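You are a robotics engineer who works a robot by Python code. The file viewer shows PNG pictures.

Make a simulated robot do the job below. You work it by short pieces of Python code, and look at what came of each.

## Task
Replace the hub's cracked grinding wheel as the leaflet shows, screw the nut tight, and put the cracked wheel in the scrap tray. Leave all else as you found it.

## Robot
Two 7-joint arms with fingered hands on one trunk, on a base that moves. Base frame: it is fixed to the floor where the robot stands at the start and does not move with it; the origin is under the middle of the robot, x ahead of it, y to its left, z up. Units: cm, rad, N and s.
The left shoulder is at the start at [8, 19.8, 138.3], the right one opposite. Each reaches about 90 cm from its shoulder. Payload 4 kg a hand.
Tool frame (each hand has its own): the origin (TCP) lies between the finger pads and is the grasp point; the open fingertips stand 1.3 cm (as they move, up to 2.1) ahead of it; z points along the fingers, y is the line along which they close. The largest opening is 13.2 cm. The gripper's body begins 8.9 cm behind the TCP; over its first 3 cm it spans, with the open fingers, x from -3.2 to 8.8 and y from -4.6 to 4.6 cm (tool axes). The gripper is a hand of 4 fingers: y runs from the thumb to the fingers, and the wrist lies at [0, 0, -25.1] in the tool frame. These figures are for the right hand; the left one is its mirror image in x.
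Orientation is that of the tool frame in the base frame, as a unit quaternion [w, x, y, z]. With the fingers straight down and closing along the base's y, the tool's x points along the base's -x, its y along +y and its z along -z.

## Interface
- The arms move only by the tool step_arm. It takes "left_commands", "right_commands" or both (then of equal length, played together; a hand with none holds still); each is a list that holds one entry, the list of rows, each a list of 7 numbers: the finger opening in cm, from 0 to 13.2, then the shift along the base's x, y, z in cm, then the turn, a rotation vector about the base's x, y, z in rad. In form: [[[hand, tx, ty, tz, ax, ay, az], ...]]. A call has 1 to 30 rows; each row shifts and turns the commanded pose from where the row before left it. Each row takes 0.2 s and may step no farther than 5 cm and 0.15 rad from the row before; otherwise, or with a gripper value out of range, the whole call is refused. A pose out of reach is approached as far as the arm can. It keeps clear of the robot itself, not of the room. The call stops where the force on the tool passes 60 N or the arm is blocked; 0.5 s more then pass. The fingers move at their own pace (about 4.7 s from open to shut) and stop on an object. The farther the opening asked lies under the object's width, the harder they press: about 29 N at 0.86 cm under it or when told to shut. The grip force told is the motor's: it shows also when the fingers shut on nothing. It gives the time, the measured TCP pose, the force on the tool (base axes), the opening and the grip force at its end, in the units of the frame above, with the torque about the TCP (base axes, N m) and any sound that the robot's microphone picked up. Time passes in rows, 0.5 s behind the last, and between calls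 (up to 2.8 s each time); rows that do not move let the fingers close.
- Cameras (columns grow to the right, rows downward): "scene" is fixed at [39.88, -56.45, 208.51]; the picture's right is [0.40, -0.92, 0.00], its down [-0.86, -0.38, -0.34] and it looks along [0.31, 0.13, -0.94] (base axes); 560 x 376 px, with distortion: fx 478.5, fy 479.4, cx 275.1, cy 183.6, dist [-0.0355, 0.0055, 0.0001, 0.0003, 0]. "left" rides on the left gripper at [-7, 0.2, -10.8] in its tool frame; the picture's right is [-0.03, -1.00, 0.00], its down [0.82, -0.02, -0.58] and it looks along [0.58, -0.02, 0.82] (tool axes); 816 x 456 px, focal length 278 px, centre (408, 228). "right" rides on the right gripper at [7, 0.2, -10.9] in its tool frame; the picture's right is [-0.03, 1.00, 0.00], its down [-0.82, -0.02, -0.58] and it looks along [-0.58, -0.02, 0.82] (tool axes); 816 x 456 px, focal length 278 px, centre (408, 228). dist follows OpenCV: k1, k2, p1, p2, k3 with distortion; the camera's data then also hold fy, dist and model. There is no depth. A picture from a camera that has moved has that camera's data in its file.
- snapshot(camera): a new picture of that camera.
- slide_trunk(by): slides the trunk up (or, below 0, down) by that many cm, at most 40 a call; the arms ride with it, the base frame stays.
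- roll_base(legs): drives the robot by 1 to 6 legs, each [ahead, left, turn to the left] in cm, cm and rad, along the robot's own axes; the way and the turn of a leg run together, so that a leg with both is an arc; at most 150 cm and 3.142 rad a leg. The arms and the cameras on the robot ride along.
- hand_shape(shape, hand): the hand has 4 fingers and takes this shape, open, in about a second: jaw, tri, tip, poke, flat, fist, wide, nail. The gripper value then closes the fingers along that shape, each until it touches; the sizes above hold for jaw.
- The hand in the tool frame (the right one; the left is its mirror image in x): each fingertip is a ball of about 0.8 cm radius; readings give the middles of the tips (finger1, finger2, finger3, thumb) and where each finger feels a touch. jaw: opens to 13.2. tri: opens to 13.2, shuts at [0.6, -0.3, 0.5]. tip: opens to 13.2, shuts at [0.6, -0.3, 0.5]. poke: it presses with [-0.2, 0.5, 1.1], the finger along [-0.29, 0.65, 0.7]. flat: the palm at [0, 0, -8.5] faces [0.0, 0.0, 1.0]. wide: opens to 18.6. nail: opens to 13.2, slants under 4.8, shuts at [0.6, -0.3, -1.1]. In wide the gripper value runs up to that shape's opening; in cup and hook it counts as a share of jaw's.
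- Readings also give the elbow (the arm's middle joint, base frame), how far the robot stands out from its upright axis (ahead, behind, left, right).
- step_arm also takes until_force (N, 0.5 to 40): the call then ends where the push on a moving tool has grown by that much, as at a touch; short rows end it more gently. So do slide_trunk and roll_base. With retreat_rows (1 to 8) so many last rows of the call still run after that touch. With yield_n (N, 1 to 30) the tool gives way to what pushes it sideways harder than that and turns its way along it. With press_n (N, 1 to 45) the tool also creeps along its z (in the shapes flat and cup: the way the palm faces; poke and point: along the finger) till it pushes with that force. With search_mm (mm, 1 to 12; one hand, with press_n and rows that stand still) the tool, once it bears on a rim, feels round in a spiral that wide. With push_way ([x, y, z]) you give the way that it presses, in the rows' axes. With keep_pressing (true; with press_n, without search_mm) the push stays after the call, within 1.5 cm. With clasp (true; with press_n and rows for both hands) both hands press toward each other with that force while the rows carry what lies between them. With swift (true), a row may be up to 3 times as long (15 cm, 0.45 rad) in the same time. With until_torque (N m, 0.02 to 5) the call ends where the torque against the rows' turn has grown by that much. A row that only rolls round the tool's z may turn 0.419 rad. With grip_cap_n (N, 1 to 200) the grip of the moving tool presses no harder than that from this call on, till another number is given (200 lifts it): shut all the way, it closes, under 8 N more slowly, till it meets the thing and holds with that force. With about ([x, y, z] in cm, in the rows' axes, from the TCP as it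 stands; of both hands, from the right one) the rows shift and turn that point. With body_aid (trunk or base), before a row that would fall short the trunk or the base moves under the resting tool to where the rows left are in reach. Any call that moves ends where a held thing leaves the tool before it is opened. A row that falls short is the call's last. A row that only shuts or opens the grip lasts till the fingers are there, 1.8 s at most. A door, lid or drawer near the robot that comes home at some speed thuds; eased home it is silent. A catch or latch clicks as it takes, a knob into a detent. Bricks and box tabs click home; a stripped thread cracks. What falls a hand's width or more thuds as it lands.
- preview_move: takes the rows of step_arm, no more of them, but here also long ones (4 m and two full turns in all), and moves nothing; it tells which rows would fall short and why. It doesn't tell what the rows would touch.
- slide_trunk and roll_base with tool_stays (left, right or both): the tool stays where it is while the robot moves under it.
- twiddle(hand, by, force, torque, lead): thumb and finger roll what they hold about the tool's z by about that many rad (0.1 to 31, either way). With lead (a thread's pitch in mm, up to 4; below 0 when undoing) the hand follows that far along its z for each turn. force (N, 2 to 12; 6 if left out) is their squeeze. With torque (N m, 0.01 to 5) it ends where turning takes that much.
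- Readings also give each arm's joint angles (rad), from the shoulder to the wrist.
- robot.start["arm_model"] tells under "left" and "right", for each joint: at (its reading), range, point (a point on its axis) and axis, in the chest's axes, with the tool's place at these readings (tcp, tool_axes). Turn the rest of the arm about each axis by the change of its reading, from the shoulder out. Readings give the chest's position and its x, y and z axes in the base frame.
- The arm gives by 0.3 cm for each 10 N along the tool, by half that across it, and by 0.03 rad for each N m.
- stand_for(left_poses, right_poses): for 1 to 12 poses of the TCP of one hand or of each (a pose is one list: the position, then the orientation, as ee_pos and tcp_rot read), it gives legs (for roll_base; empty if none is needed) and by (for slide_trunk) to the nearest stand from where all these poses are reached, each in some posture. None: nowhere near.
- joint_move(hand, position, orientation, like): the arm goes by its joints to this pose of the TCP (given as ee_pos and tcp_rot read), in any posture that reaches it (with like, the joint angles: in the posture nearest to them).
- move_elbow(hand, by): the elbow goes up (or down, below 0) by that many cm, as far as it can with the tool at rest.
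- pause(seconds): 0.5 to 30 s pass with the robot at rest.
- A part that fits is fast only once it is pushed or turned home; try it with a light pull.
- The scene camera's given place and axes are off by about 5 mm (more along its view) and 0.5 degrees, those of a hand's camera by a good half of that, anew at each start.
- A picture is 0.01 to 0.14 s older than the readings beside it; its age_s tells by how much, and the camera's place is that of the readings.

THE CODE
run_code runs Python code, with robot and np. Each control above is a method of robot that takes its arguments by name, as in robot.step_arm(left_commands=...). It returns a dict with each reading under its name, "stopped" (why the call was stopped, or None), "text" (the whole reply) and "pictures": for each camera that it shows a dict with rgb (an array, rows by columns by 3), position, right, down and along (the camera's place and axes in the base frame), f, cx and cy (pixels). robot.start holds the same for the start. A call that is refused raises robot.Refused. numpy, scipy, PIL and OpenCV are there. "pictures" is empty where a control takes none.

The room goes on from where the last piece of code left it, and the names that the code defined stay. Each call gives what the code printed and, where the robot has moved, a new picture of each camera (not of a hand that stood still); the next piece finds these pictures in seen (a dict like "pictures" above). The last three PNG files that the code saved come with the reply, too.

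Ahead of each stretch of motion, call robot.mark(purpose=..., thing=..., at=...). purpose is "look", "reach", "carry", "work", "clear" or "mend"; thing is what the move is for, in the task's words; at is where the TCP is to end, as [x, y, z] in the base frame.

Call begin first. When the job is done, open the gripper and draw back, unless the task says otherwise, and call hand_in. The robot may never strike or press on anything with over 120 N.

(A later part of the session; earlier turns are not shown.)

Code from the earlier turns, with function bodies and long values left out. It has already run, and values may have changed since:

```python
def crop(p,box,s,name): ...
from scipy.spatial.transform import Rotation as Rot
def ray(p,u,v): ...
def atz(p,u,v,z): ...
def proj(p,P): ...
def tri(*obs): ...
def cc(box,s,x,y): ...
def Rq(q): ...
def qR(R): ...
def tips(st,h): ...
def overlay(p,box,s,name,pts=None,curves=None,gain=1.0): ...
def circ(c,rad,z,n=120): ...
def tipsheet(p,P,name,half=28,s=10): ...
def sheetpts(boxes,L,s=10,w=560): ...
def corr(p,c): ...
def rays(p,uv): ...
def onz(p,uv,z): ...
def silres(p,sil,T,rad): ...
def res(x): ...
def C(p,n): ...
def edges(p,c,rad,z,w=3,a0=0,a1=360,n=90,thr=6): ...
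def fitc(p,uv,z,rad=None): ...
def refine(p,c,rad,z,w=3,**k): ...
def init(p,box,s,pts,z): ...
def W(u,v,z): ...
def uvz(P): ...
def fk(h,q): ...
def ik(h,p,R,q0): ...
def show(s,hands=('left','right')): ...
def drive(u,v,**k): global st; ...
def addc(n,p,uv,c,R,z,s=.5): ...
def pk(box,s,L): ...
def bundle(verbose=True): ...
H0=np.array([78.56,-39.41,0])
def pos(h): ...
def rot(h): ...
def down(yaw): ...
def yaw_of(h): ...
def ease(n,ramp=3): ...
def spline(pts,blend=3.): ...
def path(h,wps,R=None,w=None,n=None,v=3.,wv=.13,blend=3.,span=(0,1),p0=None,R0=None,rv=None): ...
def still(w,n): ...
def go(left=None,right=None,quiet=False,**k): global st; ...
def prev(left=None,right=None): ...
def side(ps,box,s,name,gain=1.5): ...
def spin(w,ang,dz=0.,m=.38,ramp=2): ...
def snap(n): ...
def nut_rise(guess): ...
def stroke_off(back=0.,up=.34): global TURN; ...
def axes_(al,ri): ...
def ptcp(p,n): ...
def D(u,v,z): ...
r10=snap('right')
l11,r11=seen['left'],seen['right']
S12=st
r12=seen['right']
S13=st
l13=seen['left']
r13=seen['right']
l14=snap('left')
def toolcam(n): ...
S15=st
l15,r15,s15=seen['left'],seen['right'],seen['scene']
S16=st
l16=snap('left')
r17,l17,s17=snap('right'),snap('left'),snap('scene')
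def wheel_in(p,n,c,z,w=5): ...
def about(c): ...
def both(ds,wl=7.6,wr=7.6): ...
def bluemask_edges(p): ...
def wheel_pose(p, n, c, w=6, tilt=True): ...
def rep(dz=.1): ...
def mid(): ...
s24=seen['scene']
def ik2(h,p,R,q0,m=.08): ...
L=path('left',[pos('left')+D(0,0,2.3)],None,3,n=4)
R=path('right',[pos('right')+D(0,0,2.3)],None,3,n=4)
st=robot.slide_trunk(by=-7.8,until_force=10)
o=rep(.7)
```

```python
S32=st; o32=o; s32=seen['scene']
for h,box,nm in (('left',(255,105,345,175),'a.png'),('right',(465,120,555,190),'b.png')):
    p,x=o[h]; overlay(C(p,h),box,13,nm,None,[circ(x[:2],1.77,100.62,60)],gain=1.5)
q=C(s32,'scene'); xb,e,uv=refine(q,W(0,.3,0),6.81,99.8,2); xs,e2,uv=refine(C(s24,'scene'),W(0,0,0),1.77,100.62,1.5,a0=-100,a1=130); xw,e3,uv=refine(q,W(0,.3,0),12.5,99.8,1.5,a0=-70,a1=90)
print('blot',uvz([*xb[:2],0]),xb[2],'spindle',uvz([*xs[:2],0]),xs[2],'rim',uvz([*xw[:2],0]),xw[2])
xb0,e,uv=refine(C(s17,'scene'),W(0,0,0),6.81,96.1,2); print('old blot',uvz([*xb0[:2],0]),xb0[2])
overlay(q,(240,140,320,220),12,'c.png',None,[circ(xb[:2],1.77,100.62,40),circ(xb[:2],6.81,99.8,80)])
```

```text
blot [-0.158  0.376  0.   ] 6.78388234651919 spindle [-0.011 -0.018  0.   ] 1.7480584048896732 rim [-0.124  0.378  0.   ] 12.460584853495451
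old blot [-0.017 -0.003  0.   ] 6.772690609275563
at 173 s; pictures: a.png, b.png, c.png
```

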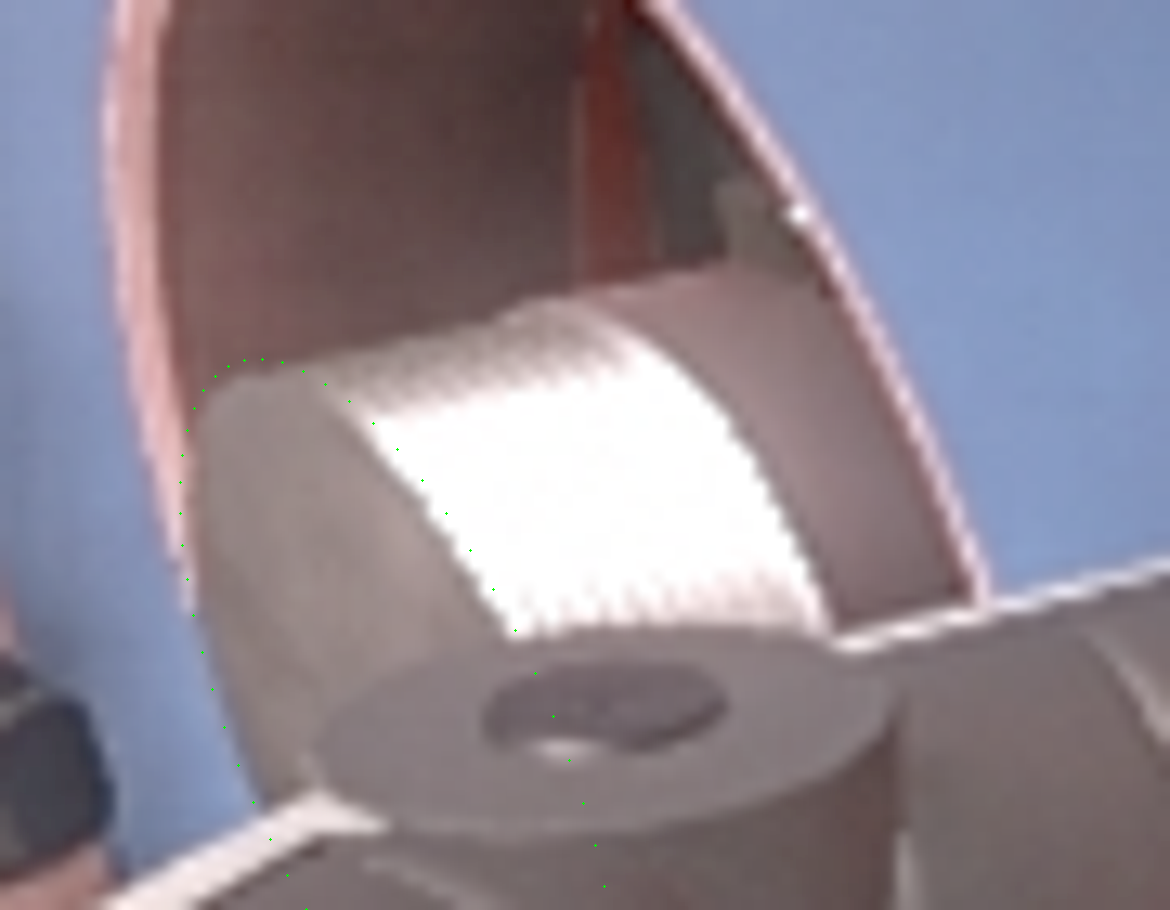

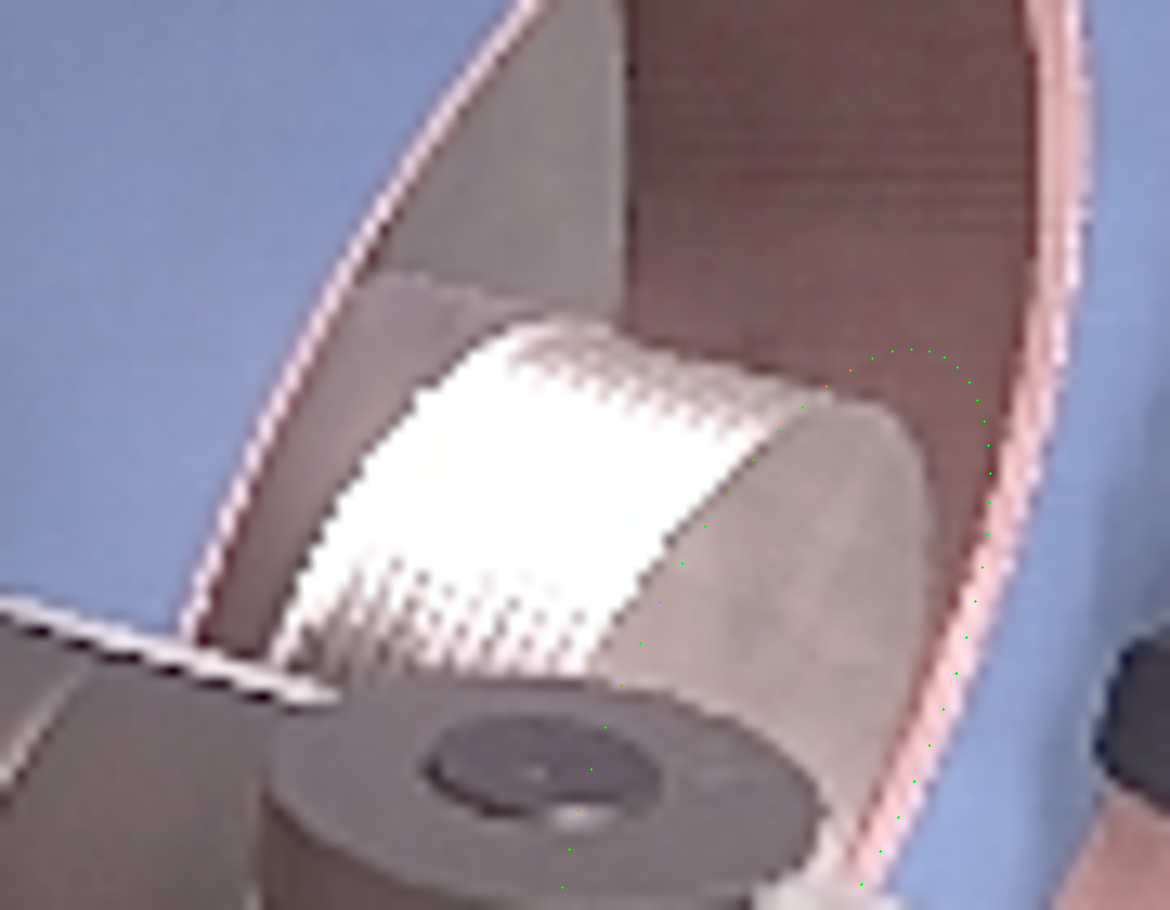

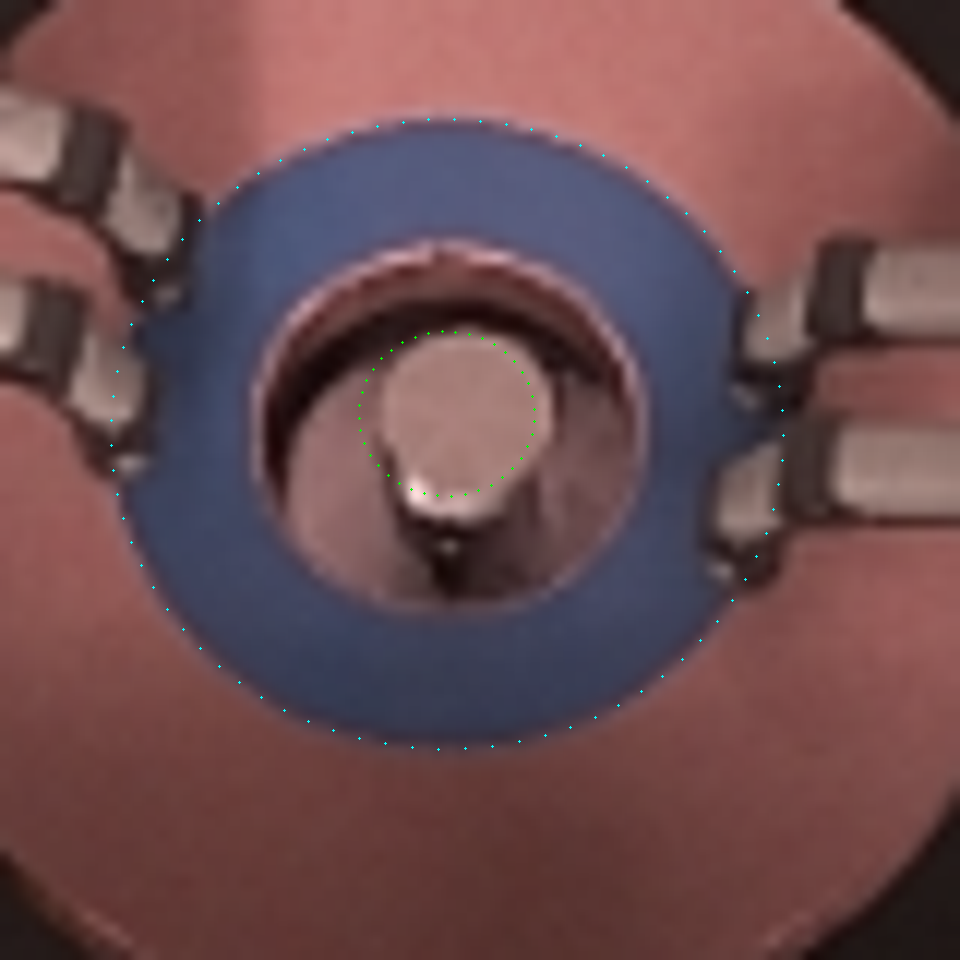

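```python
def move2(d,n,**k):
    L=path('left',[pos('left')+d],None,3,n=n); R=path('right',[pos('right')+d],None,3,n=n); return go(L,R,**k)
def scene_off(z):
    q=C(snap('scene'),'scene'); xb,e,uv=refine(q,W(0,0,0),6.79,z,2.5); xw,e3,uv=refine(q,xb[:2],12.47,z,1.5,a0=-70,a1=90)
    print('scene: blot',uvz([*xb[:2],0])+[.015,.01,0],'rim',uvz([*xw[:2],0])+[.015,.01,0])
prev([[3,*D(.13,-.38,-4.5),0,0,0]],[[3,*D(.13,-.38,-4.5),0,0,0]])
move2(D(.13,-.38,-1.2),4); o=rep(.7); scene_off((o['left'][1][2]+o['right'][1][2])/2)
```

```text
every row is in reach
left fingertips at the last pose, as now bent (base frame): [[75.4, -33.9, 96.4], [78.9, -33.2, 96.3], [77.9, -28.9, 92.7], [74.2, -29.2, 92.0]]
right fingertips at the last pose, as now bent (base frame): [[78.2, -45.8, 96.4], [81.7, -45.0, 96.4], [82.7, -49.1, 92.7], [79.2, -50.6, 92.0]]
t 174.4 stopped: None base [27.53, -50.98, 0.233] chest z 128.55
  left uvz [-0.01  8.42 97.92] F [-3.0, 14.7, -12.2] M [-1.2, -0.3, -0.07] w 5.47 g 14.3 q [0.119, 0.009, 0.941, 1.136, 2.812, 2.716, 0.691]
  right uvz [ 0.01 -8.5  97.88] F [3.2, -15.5, -12.6] M [1.15, 0.28, 0.11] w 5.51 g 13.8 q [0.134, 0.01, 0.941, 1.131, 2.791, 2.74, 0.658]
  * left_touch : [[-1.65, 2.29, 1.21], [2.01, 2.42, 1.3], [1.75, -3.81, -1.04], [-1.76, -4.05, -1.25]]
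  * right_touch : [[1.62, 2.41, 1.2], [-1.98, 2.36, 1.21], [-1.89, -3.78, -0.99], [1.79, -4.04, -1.22]]
  * left joints allow a turn about the tool's z of : [3.665, -2.269]
  * right joints allow a turn about the tool's z of : [2.269, -3.665]
left F uvz [  0.4  15.  -12.2] tips [[-1.83, 2.37, 0.24], [1.85, 2.53, 0.36], [1.82, -3.19, 0.39], [-1.97, -4.12, 0.52]] 
   wheel [-0.046 -0.181 98.565] tilt [ 0.006 -0.003] 62 0.006 rel tcp [ 0.048 -8.604  0.625]
right F uvz [ -0.4 -15.8 -12.6] tips [[1.81, 2.48, 0.31], [-1.83, 2.52, 0.27], [-1.84, -3.17, 0.34], [1.98, -4.14, 0.56]] 
   wheel [ 0.15  -0.106 98.564] tilt [ 0.001 -0.004] 61 0.005 rel tcp [0.013 8.515 0.695]
scene: blot [-0.015 -0.032  0.   ] rim [ 0.042 -0.022  0.   ]
at 174 s; pictures: scene, right, left
```

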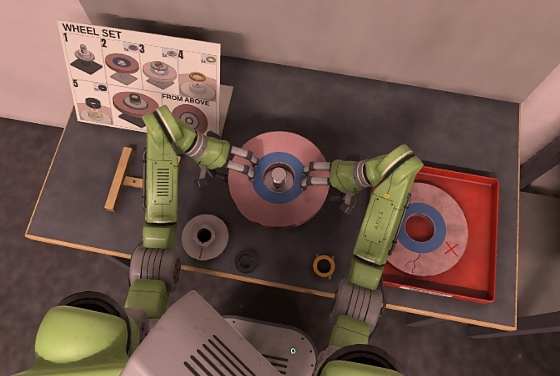

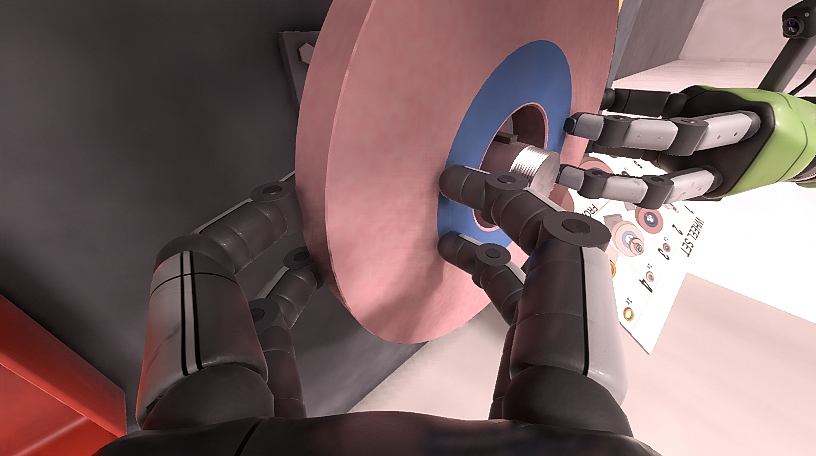

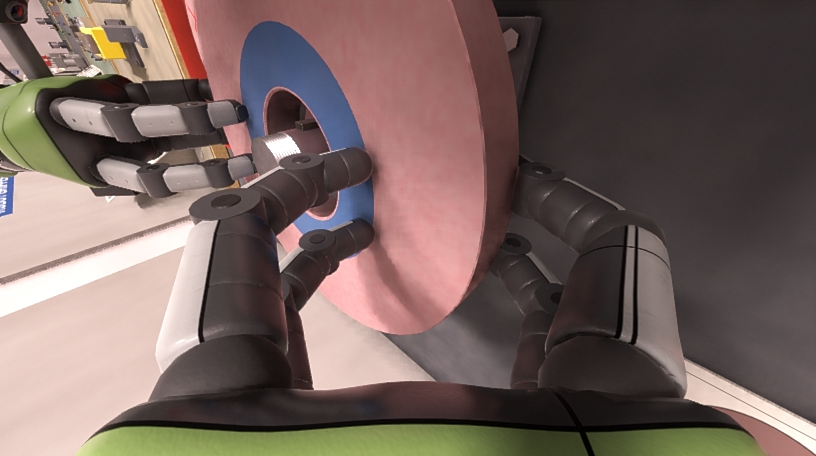

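```python
move2(D(0,.03,-3.0),16,until_force=16); o=rep(.9); scene_off((o['left'][1][2]+o['right'][1][2])/2)
```

```text
t 177.7 stopped: None base [27.54, -50.98, 0.233] chest z 128.58
  left uvz [ 0.03  8.35 95.33] F [-1.4, 17.1, -4.6] M [-1.26, -0.17, -0.01] w 5.47 g 14.7 q [0.12, 0.014, 0.862, 1.155, 2.882, 2.616, 0.735]
  right uvz [ 0.23 -8.53 95.29] F [4.5, -16.6, -2.1] M [1.11, 0.43, 0.07] w 5.5 g 13.7 q [0.134, 0.017, 0.86, 1.154, 2.857, 2.642, 0.702]
  * left_touch : [[-1.81, 2.3, 1.21], [1.92, 2.43, 1.27], [1.79, -3.79, -0.98], [-1.75, -4.05, -1.2]]
  * right_touch : [[1.78, 2.39, 1.2], [-1.89, 2.45, 1.22], [-1.81, -3.83, -1.0], [1.83, -3.99, -1.22]]
  * left joints allow a turn about the tool's z of : [3.665, -2.269]
  * right joints allow a turn about the tool's z of : [2.269, -3.665]
left F uvz [ 2.5 17.  -4.6] tips [[-1.83, 2.37, 0.24], [1.85, 2.53, 0.36], [1.82, -3.19, 0.39], [-1.97, -4.12, 0.52]] 
   wheel [ 0.068 -0.033 96.114] tilt [0.002 0.002] 60 0.004 rel tcp [ 0.071 -8.596  0.66 ]
right F uvz [  0.6 -17.2  -2.1] tips [[1.81, 2.48, 0.31], [-1.83, 2.52, 0.27], [-1.78, -3.16, 0.41], [1.98, -4.14, 0.56]] 
   wheel [ 0.093 -0.006 96.136] tilt [0.002 0.003] 61 0.005 rel tcp [0.007 8.547 0.687]
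scene: blot [ 0.001 -0.016  0.   ] rim [-0.008 -0.026  0.   ]
at 178 s; pictures: scene, right, left
```

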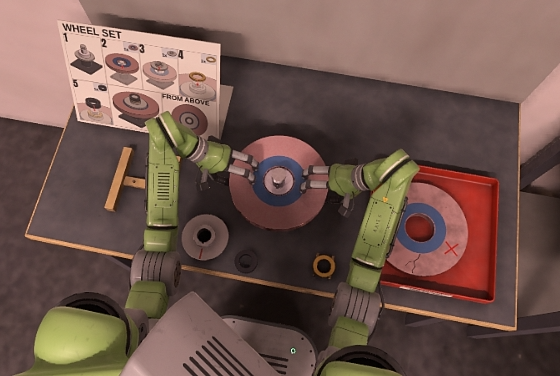

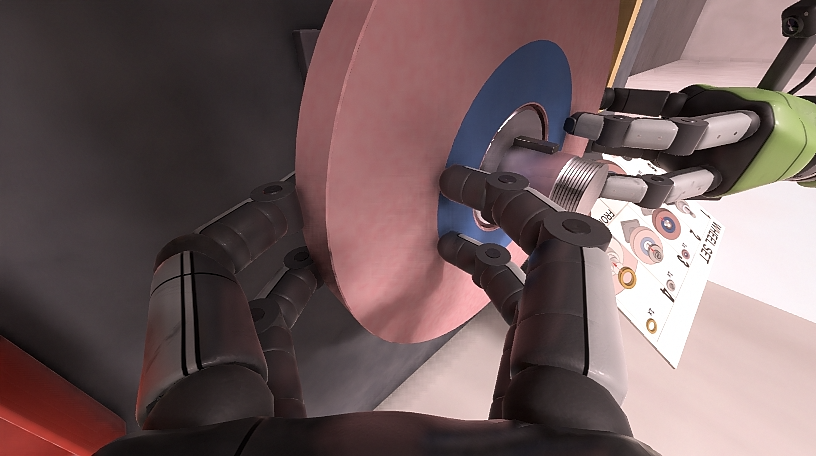

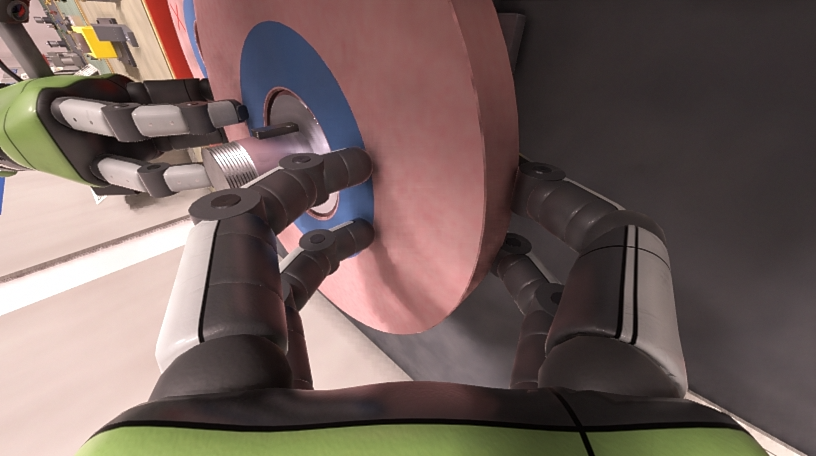

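```python
robot.mark(purpose='clear',thing='new wheel',at=W(0,-12.2,95.3).tolist())
L=[[3,*D(0,.4,-.1),0,0,0],[7,0,0,0,0,0,0]]+path('left',[pos('left')+D(0,3.8,0)],None,7,n=6)
R=[[3,*D(0,-.4,-.1),0,0,0],[7,0,0,0,0,0,0]]+path('right',[pos('right')+D(0,-3.8,0)],None,7,n=6)
L=[[float(a) for a in x] for x in L]; R=[[float(a) for a in x] for x in R]
go(L,R)
FING=np.array([[sx*1.8,sy*y,z] for sx in (1,-1) for sy in (1,-1) for y,z in ((4.3,.5),(5.4,-1.6),(5.6,-3.4),(5.65,-5.1),(4.3,-7.5),(3.5,-10))])
def clear(h,rows):
    p=pos(h);Rr=rot(h);out=[]
    for x in rows:
        p=p+x[1:4];Rr=Rot.from_rotvec(x[4:])*Rr; P=uvz(p+Rr.apply(FING))
        dr=np.maximum(np.hypot(P[:,0],P[:,1])-12.5,0); dz=np.maximum(abs(P[:,2]-94.87)-1.25,0); out.append(np.hypot(dr,dz).min()-.9)
    return np.round(out,1)
FLP=uvz((np.array(S15['left_ee_pos'])+np.array(S16['left_ee_pos'])+ptcp(l15,'left')[0]+ptcp(l16,'left')[0])/4); WAP=uvz((np.array(S12['right_ee_pos'])+np.array(S13['right_ee_pos'])+ptcp(r12,'right')[0]+ptcp(r13,'right')[0])/4); print(FLP,WAP)
L=path('left',[W(-4,17,95.8),W(FLP[0],FLP[1],93.5),W(FLP[0],FLP[1],90)],down(np.pi),7,n=17,span=(.15,.8),blend=3)
R=path('right',[W(-4,-17,95.8),W(WAP[0],WAP[1],93.5),W(WAP[0],WAP[1],89)],down(0),6,n=17,span=(.15,.8),blend=3)
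print(clear('left',L),clear('right',R)); o=prev(L,R)
```

```text
t 181.2 stopped: None base [27.53, -50.98, 0.233] chest z 128.65
  left uvz [ 0.01 12.19 95.26] F [0.3, -0.6, 0.3] M [-0.03, 0.0, 0.02] w 6.91 g 0.1 q [0.188, 0.007, 0.932, 1.077, 2.752, 2.724, 0.564]
  right uvz [  0.07 -12.37  95.29] F [-0.6, 0.7, 0.8] M [0.01, 0.0, 0.03] w 6.96 g 0.0 q [0.204, 0.007, 0.935, 1.072, 2.731, 2.747, 0.531]
  * left joints allow a turn about the tool's z of : [3.491, -2.443]
  * right joints allow a turn about the tool's z of : [2.443, -3.491]
[-15.249  16.858  87.32 ] [-17.144 -14.998  86.692]
[0.7 0.7 0.9 0.8 0.5 0.3 0.3 0.6 1.1 1.5 1.9 2.6 3.3 4.  4.1 4.1 4.1] [0.7 0.8 0.9 0.8 0.5 0.3 0.3 0.6 1.1 1.6 2.2 3.1 3.9 4.5 4.6 4.6 4.6]
every row is in reach
left fingertips at the last pose, as now bent (base frame): [[59.0, -30.9, 89.5], [62.5, -30.1, 89.5], [60.6, -21.7, 89.5], [57.0, -22.6, 89.5]]
right fingertips at the last pose, as now bent (base frame): [[62.5, -54.2, 88.5], [66.0, -53.4, 88.4], [67.9, -61.8, 88.5], [64.3, -62.6, 88.5]]
at 181 s; pictures: scene, right, left
```

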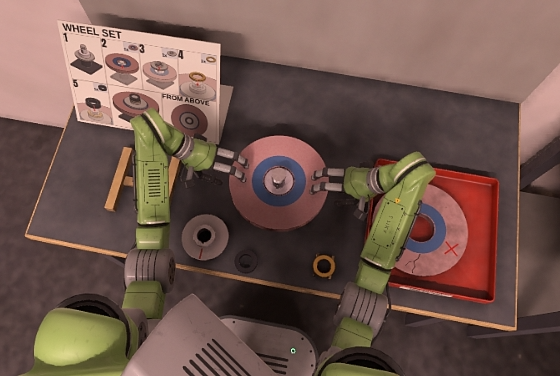

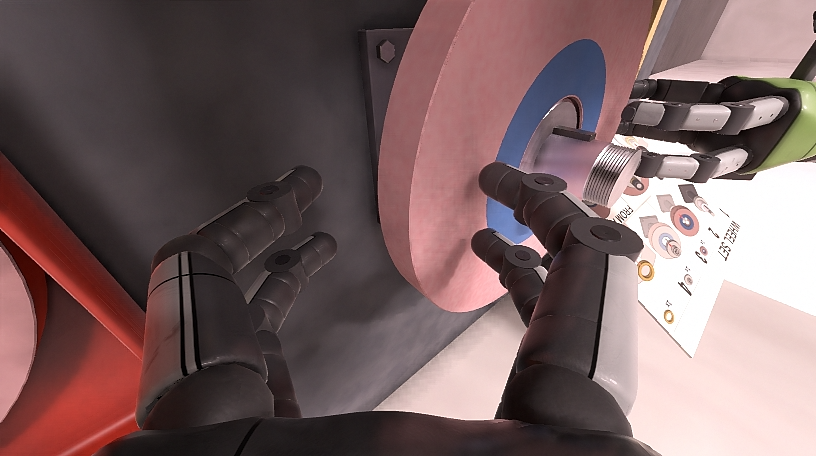

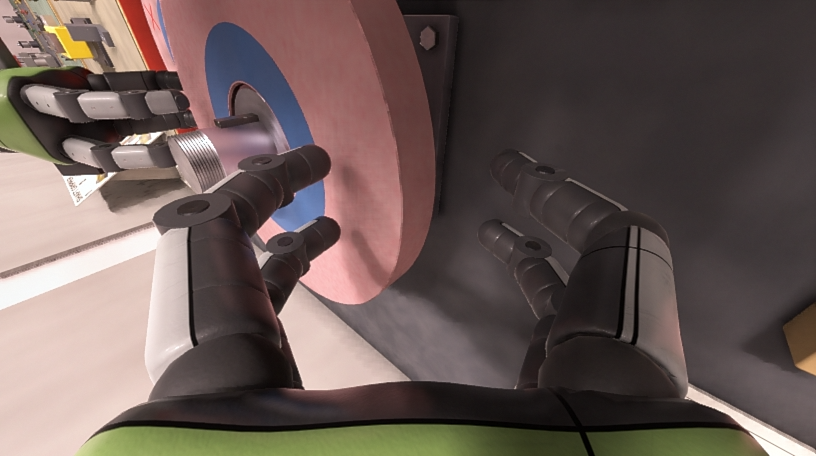

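```python
l33,r33=seen['left'],seen['right']; S33=st
L=path('left',[W(-4,17.5,96.2),W(FLP[0],FLP[1],93.5),W(FLP[0],FLP[1],89.5)],down(np.pi),7,n=17,span=(.26,.88),blend=3)
R=path('right',[W(-4,-17.5,96.2),W(WAP[0],WAP[1],93.5),W(WAP[0],WAP[1],88.5)],down(0),[7]*8+[6]*9,n=17,span=(.26,.85),blend=3)
print(clear('left',L),clear('right',R)); o=prev(L,R)
if o['text'].startswith('every row'):
    robot.mark(purpose='reach',thing='flange',at=W(*FLP).tolist())
    go(L,R)
    l34,r34=snap('left'),snap('right')
    def flange_in(p,c,z):
        q=C(p,'left'); d=np.degrees(yaw_of('left'))-180; x,e,uv=refine(q,c,6.2,z,4,a0=135+d,a1=250+d); x2,e2,uv=refine(q,c,2.8,z+1.7,4,a0=-35+d,a1=60+d)
        t=uvz(ptcp(p,'left')[0]); print('disc',uvz([*x[:2],z])-t,x[2],e,'boss',uvz([*x2[:2],z+1.7])-t,x2[2],e2,'tcp',t)
    flange_in(l34,W(*FLP),85.9); flange_in(l16,W(*FLP),85.9); flange_in(l11,H0,97.0)
    for p in (r34,r13):
        q=C(p,'right'); t=uvz(ptcp(p,'right')[0]); x,e,uv=refine(q,W(*WAP),1.88,86.35,4); print('washer hole',uvz([*x[:2],86.35])-t,x[2],e,'tcp',t)
        x,e,uv=refine(q,W(*WAP),2.8,86.35,4,a0=-85,a1=110); print('washer rim',uvz([*x[:2],86.35])-t,x[2],e)
```

```text
[0.7 0.8 1.  1.2 1.3 1.2 1.2 1.2 1.5 2.  2.5 3.  3.7 4.1 4.1 4.1 4.1] [0.7 0.9 1.1 1.3 1.5 1.3 1.  1.  1.5 2.1 2.6 3.4 4.2 4.5 4.6 4.6 4.6]
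right hand would fall short: row 10, 11, 12, 13, 14 (row 10: the arm would meet the robot's body; short by 1.6 cm and 0.087 rad; another posture of the arm reaches the last pose; with body_aid the robot looks for a place from which the rows are in reach)
left fingertips at the last pose, as now bent (base frame): [[59.0, -30.9, 89.0], [62.5, -30.1, 89.0], [60.6, -21.7, 89.0], [57.0, -22.6, 89.0]]
right fingertips at the last pose, as now bent (base frame): [[62.5, -54.2, 88.0], [66.0, -53.4, 87.9], [67.9, -61.8, 88.0], [64.3, -62.6, 88.0]]
at 181 s; pictures: scene
```

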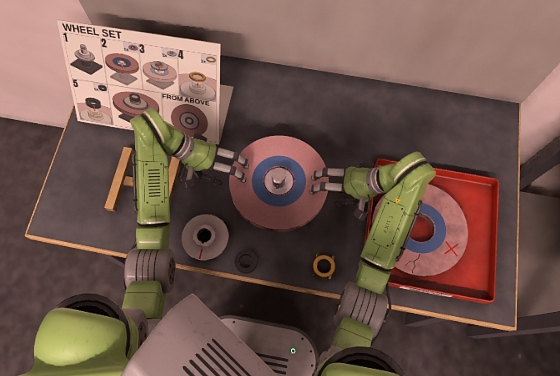

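```python
L=path('left',[W(-4,18,96.1),W(FLP[0],FLP[1],91.8),W(FLP[0],FLP[1],89.5)],down(np.pi),7,n=17,span=(.26,.88),blend=3)
R=path('right',[W(-4,-18,96.0),W(WAP[0],WAP[1]-.3,91),W(WAP[0],WAP[1],88.5)],down(0),[7]*8+[6]*9,n=17,span=(.24,.85),blend=3)
print(clear('left',L),clear('right',R)); o=prev(L,R)
def flange_in(p,c,z):
    q=C(p,'left'); d=np.degrees(yaw_of('left'))%360-180; x,e,uv=refine(q,c,6.2,z,4,a0=135+d,a1=250+d); x2,e2,uv=refine(q,c,2.8,z+1.7,4,a0=-35+d,a1=60+d)
    t=uvz(ptcp(p,'left')[0]); print('disc',uvz([*x[:2],z])-t,x[2],e,'boss',uvz([*x2[:2],z+1.7])-t,x2[2],e2,'tcp',t)
def washer_in(p):
    q=C(p,'right'); t=uvz(ptcp(p,'right')[0]); x,e,uv=refine(q,W(*WAP),1.88,86.35,4); print('washer hole',uvz([*x[:2],86.35])-t,x[2],e,'tcp',t)
    x,e,uv=refine(q,W(*WAP),2.8,86.35,4,a0=-85,a1=110); print('washer rim',uvz([*x[:2],86.35])-t,x[2],e)
if o['text'].startswith('every row'):
    robot.mark(purpose='reach',thing='flange',at=W(*FLP).tolist())
    go(L,R)
    l34,r34=snap('left'),snap('right')
    flange_in(l34,W(*FLP),85.9); flange_in(l16,W(*FLP),85.9); flange_in(l11,H0,97.0); washer_in(r34); washer_in(r13)
```

```text
[0.7 0.8 0.9 1.1 1.2 1.2 1.2 1.2 1.4 1.7 1.9 2.4 3.  3.6 4.1 4.1 4.1] [0.7 0.8 1.  1.1 1.2 1.1 1.  1.1 1.4 1.5 2.  2.6 3.3 4.  4.6 4.6 4.6]
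every row is in reach
left fingertips at the last pose, as now bent (base frame): [[59.0, -30.9, 89.1], [62.5, -30.1, 89.1], [60.6, -21.7, 89.0], [56.9, -22.5, 89.0]]
right fingertips at the last pose, as now bent (base frame): [[62.5, -54.2, 88.0], [66.0, -53.4, 87.9], [67.9, -61.8, 88.0], [64.3, -62.6, 88.0]]
t 184.9 stopped: None base [27.53, -50.98, 0.233] chest z 128.35
  left uvz [-15.27  16.94  89.62] F [0.3, 0.1, 0.7] M [0.02, -0.01, 0.03] w 6.91 g 0.1 q [-0.103, -0.857, 1.471, 1.377, 2.044, 2.641, 0.571]
  right uvz [-17.27 -14.99  88.46] F [0.5, -0.1, -0.2] M [-0.02, 0.02, 0.01] w 6.01 g 0.0 q [-0.164, -0.906, 1.398, 1.489, 2.066, 2.616, 0.663]
  * left joints allow a turn about the tool's z of : [3.665, -2.618]
  * right joints allow a turn about the tool's z of : [2.443, -3.84]
disc [-0.096 -0.166 -3.743] 6.053483708921647 0.008 boss [ 0.038 -0.207 -2.043] 2.7720698631733938 0.006 tcp [-15.307  16.941  89.643]
disc [ 0.002 -0.096 -1.514] 6.183444509819719 0.004 boss [ 0.091 -0.106  0.186] 2.751047835691006 0.005 tcp [-15.172  16.857  87.414]
disc [-0.051 -0.143 -4.602] 6.115563622181017 0.007 boss [ 1.111 -0.155 -2.902] 2.064604851000803 0.004 tcp [ -0.009   0.193 101.602]
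washer hole [ 0.201  0.017 -2.153] 1.8509866276835127 0.021 tcp [-17.306 -15.103  88.503]
washer rim [ 0.267 -0.009 -2.153] 2.771072534633938 0.006
washer hole [ 0.102  0.013 -0.409] 1.8625498846666055 0.012 tcp [-17.106 -15.009  86.759]
washer rim [ 0.17   0.011 -0.409] 2.8060260612835846 0.006
at 185 s; pictures: scene, right, left
```

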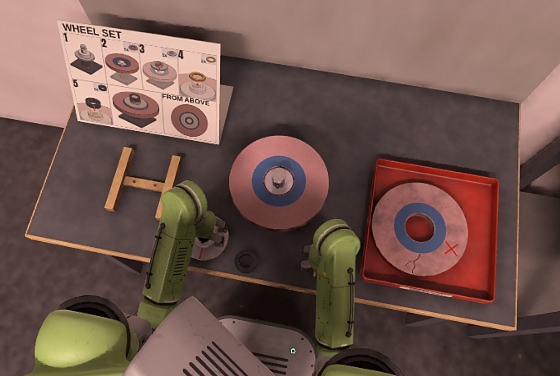

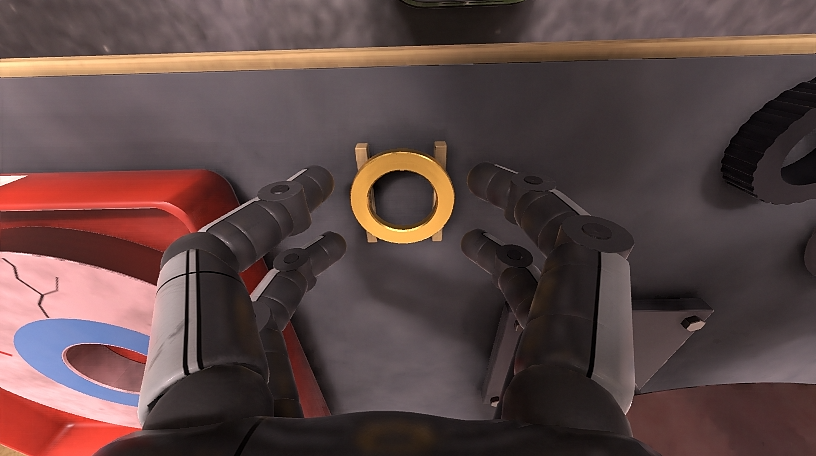

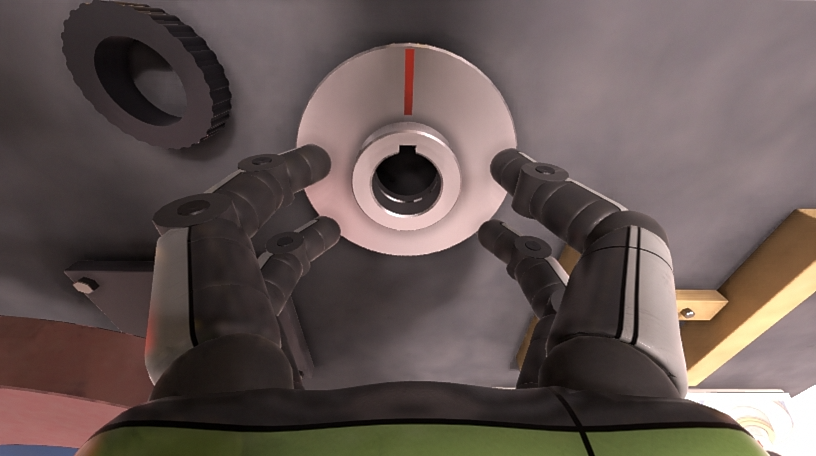

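```python
L=path('left',[pos('left')+D(-.08,-.15,-2.2)],None,[6.6,6.2,5.8,5.8,5.8],n=5); R=path('right',[pos('right')+D(.16,0,-1.86)],None,6,n=5)
go(L+still(3,2),R+still(6,2),grip_cap_n=200)
r35=snap('right'); washer_in(r35)
robot.mark(purpose='reach',thing='washer',at=pos('right').tolist())
go(right=still(3.8,2),grip_cap_n=8)
print(st['left_fingertips'],st['right_fingertips'])
l35,r35=snap('left'),snap('right'); side([l13,l35],(260,20,560,300),2.5,'a.png'); side([r12,r35],(310,130,490,290),4,'b.png')
```

```text
t 188.0 stopped: None base [27.53, -50.98, 0.233] chest z 128.35
  left uvz [-15.5   16.95  87.33] F [-1.7, -1.7, 0.3] M [-0.07, -0.03, -0.01] w 4.33 g 29.0 q [-0.105, -0.813, 1.353, 1.424, 2.103, 2.571, 0.628]
  right uvz [-17.11 -15.09  86.63] F [0.2, 0.1, 0.1] M [-0.01, 0.0, -0.02] w 6.01 g 0.1 q [-0.161, -0.855, 1.304, 1.508, 2.115, 2.557, 0.707]
  * left_mean force : [-0.16, -1.09, -0.12]
  * left_touch : [[-1.44, 2.27, 0.38], [1.63, 2.4, 0.44], [1.53, -2.46, 0.4], [-1.56, -2.21, 0.4]]
  * right_mean force : [0.07, -0.03, 0.13]
  * left joints allow a turn about the tool's z of : [3.84, -2.618]
  * right joints allow a turn about the tool's z of : [2.443, -3.84]
washer hole [ 0.034  0.083 -0.322] 1.8521912475662892 0.016 tcp [-17.006 -15.167  86.672]
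washer rim [ 0.091  0.053 -0.322] 2.7879627987136884 0.007
t 189.9 stopped: None base [27.53, -50.98, 0.233] chest z 128.35
  right uvz [-17.11 -15.08  86.66] F [0.1, 3.5, 1.3] M [0.04, 0.03, 0.03] w 4.16 g 8.0 q [-0.159, -0.855, 1.304, 1.508, 2.117, 2.557, 0.705]
  * left_mean force : [-0.59, -1.36, -0.03]
  * left_touch : [[-1.43, 2.22, 0.35], [1.59, 2.49, 0.38], [1.64, -2.55, 0.49], [-1.54, -2.18, 0.24]]
  * right_mean force : [0.03, 0.27, 0.27]
  * right_touch : [[1.58, 2.37, 0.61], [-1.61, 2.26, 0.57], [-1.5, -2.35, 0.48], [1.63, -2.36, 0.5]]
  * right joints allow a turn about the tool's z of : [2.443, -3.84]
[[-1.78, 2.54, 0.48], [1.79, 2.86, 0.37], [1.74, -2.92, 0.4], [-1.88, -2.57, 0.3]] [[1.79, 2.87, 0.51], [-1.86, 2.86, 0.54], [-1.82, -2.82, 0.5], [1.95, -2.81, 0.49]]
at 190 s; pictures: scene, right, left, a.png, b.png
```

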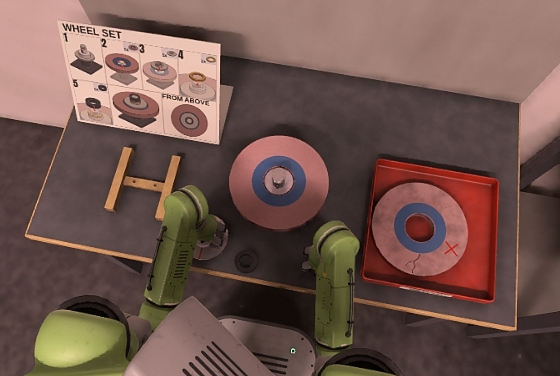

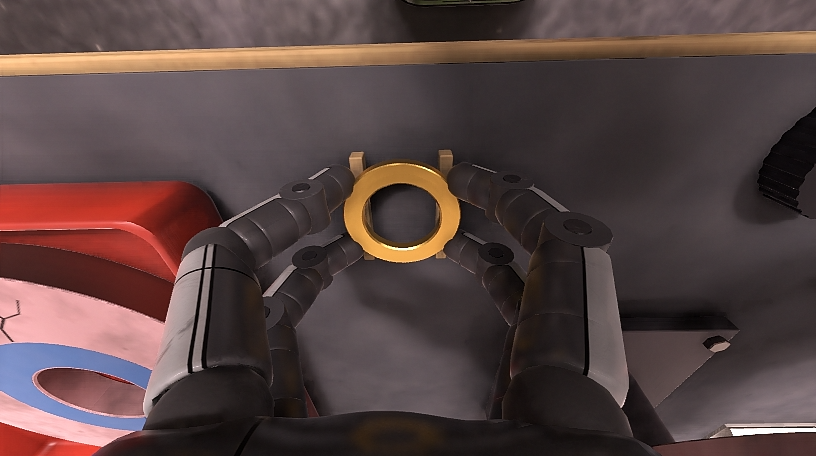

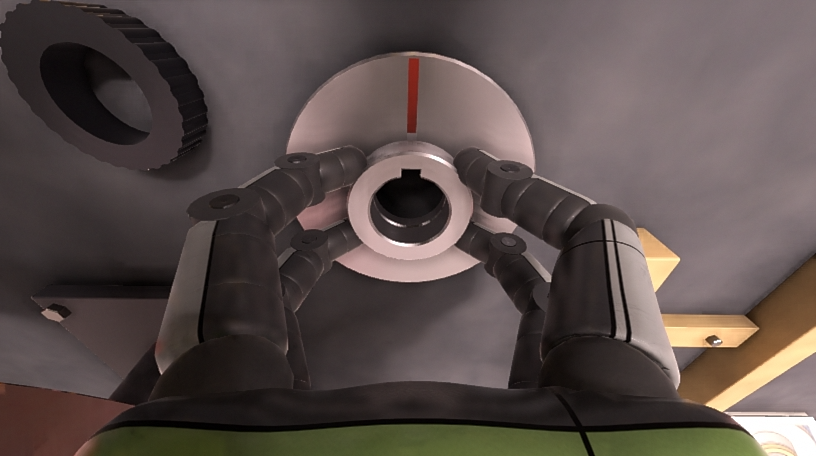

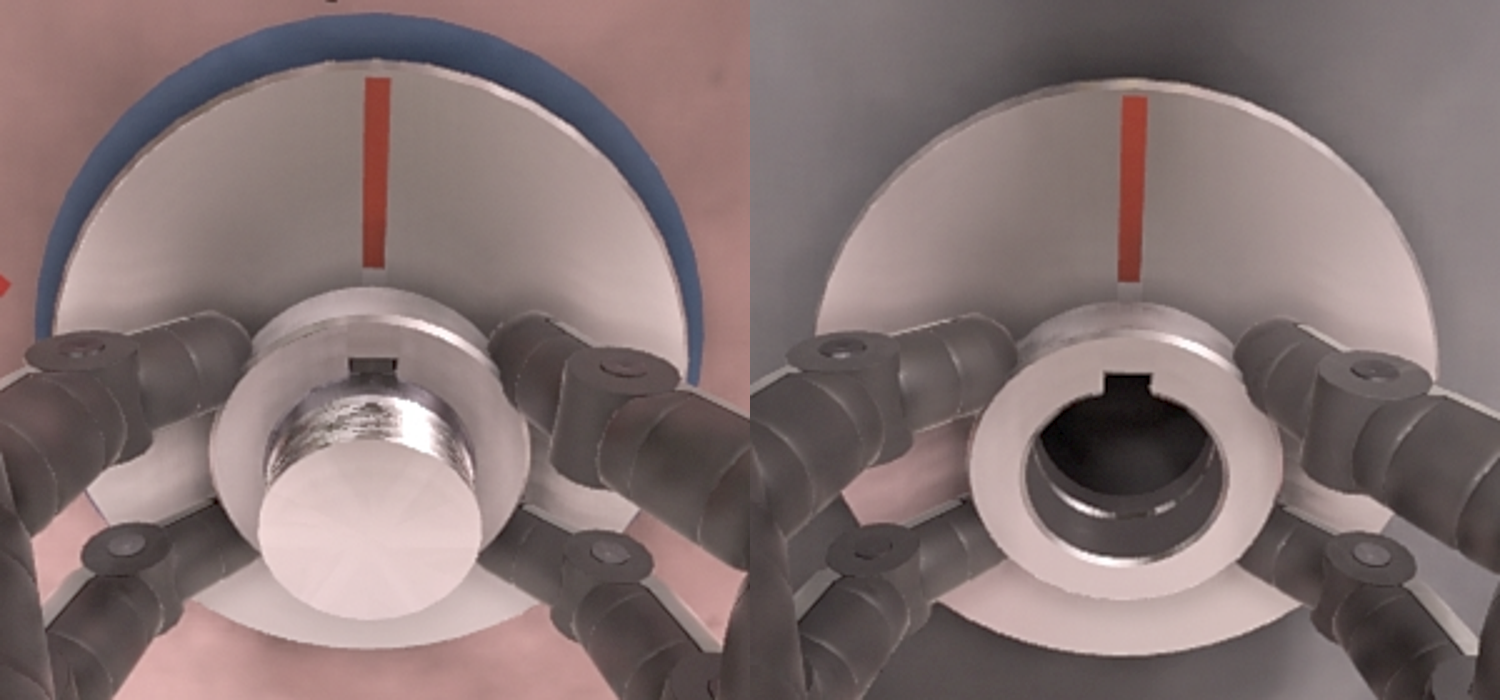

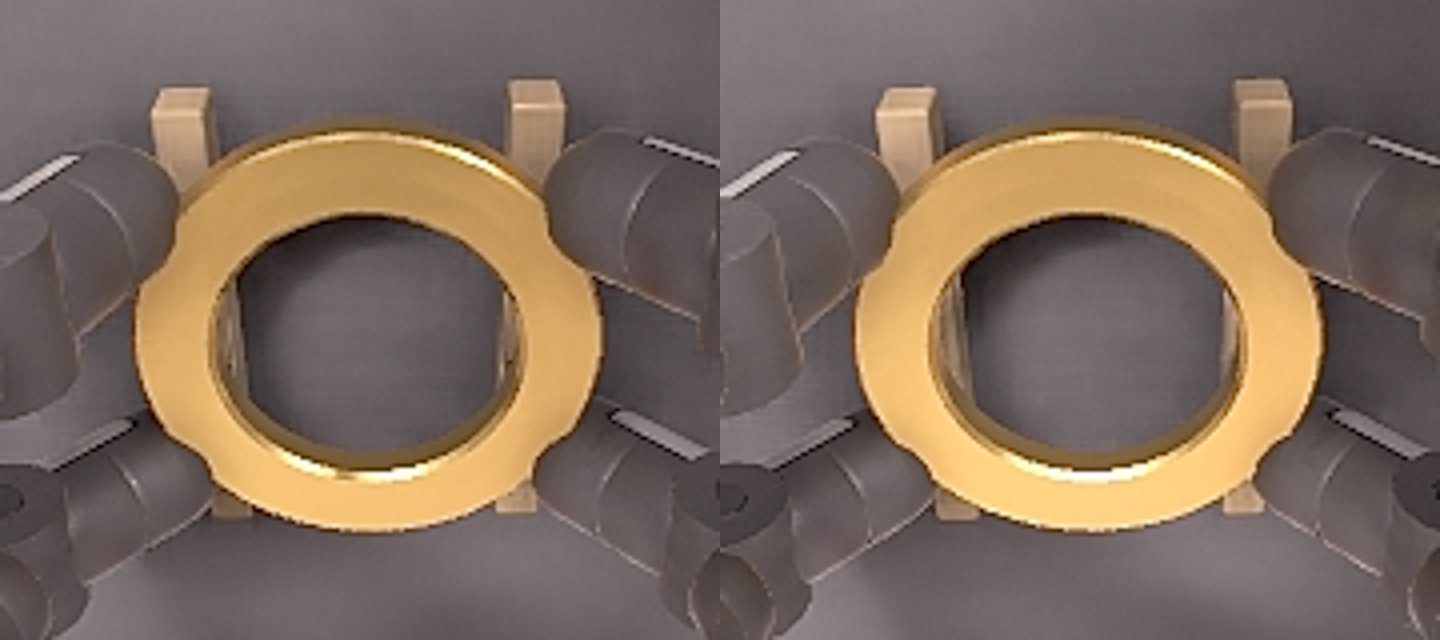

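```python
robot.mark(purpose='carry',thing='flange',at=W(-.2,0,98.4).tolist())
st=robot.slide_trunk(by=11); show(st)
l36,r36=snap('left'),snap('right'); side([l14,l36],(260,20,560,300),2.5,'a.png'); side([r10,r36],(310,130,490,290),4,'b.png')
def tpic(p,n):
    q=toolcam(n); q['rgb']=p['rgb']; return q
def flange_tool(p,c=(0,0)):
    q=tpic(p,'left'); out=[]
    for rr,z,a0,a1 in ((2.78,-.3,-65,65),(6.2,1.4,-35,35),(6.2,1.4,125,235)):
        uv=edges(q,c,rr,z,4,a0,a1); x,e=fitc(q,uv,z,rr); uv=edges(q,x,rr,z,1.5,a0,a1); x,e=fitc(q,uv,z,rr); out.append((x.round(2),round(e,3)))
    im=p['rgb'].astype(float); m=(im[...,0]>1.45*im[...,1])&(im[...,0]>60); m[:,:395]=0; m[:,430:]=0; m[:60]=0; m[125:]=0
    v,u=np.nonzero(m); P=onz(q,np.c_[u,v],1.4)[:,:2]; k=np.polyfit(P[:,0],P[:,1],1)
    print(out,'mark slope, y at centre',k,'mean',P.mean(0))
flange_tool(l13); flange_tool(l14); flange_tool(l15); flange_tool(l35,(.3,0)); flange_tool(l36,(.3,0))
```

```text
t 191.7 stopped: None base [27.53, -50.98, 0.233] chest z 139.15
  left uvz [-15.23  16.92  98.41] F [-0.2, 0.3, -9.8] M [-0.03, -0.01, 0.0] w 4.28 g 29.0 q [-0.105, -0.826, 1.381, 1.407, 2.101, 2.573, 0.628]
  right uvz [-17.02 -15.14  97.6 ] F [-0.6, 0.3, 0.1] M [-0.04, 0.03, -0.03] w 4.15 g 8.0 q [-0.157, -0.867, 1.325, 1.496, 2.122, 2.548, 0.71]
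  * left_touch : [[-1.48, 2.33, 0.44], [1.65, 2.55, 0.4], [1.57, -2.54, 0.34], [-1.66, -2.16, 0.27]]
  * right_touch : [[1.51, 2.37, 0.48], [-1.53, 2.33, 0.45], [-1.46, -2.48, 0.49], [1.51, -2.27, 0.45]]
[(array([0.  , 0.14]), 0.006), (array([-0.05,  0.11]), 0.007), (array([0.02, 0.13]), 0.005)] mark slope, y at centre [-0.008  0.128] mean [-4.574  0.164]
[(array([-0.  ,  0.13]), 0.009), (array([-0.04,  0.11]), 0.009), (array([0.09, 0.02]), 0.012)] mark slope, y at centre [0.005 0.145] mean [-4.561  0.12 ]
[(array([0.02, 0.11]), 0.011), (array([0.01, 0.11]), 0.007), (array([0.06, 0.11]), 0.008)] mark slope, y at centre [0.007 0.128] mean [-4.558  0.097]
[(array([0.22, 0.04]), 0.009), (array([0.18, 0.01]), 0.007), (array([0.26, 0.05]), 0.007)] mark slope, y at centre [0.005 0.077] mean [-4.56   0.056]
[(array([0.19, 0.02]), 0.011), (array([ 0.13, -0.  ]), 0.005), (array([0.26, 0.02]), 0.007)] mark slope, y at centre [0.004 0.057] mean [-4.575  0.037]
at 192 s; pictures: scene, right, left, a.png, b.png
```

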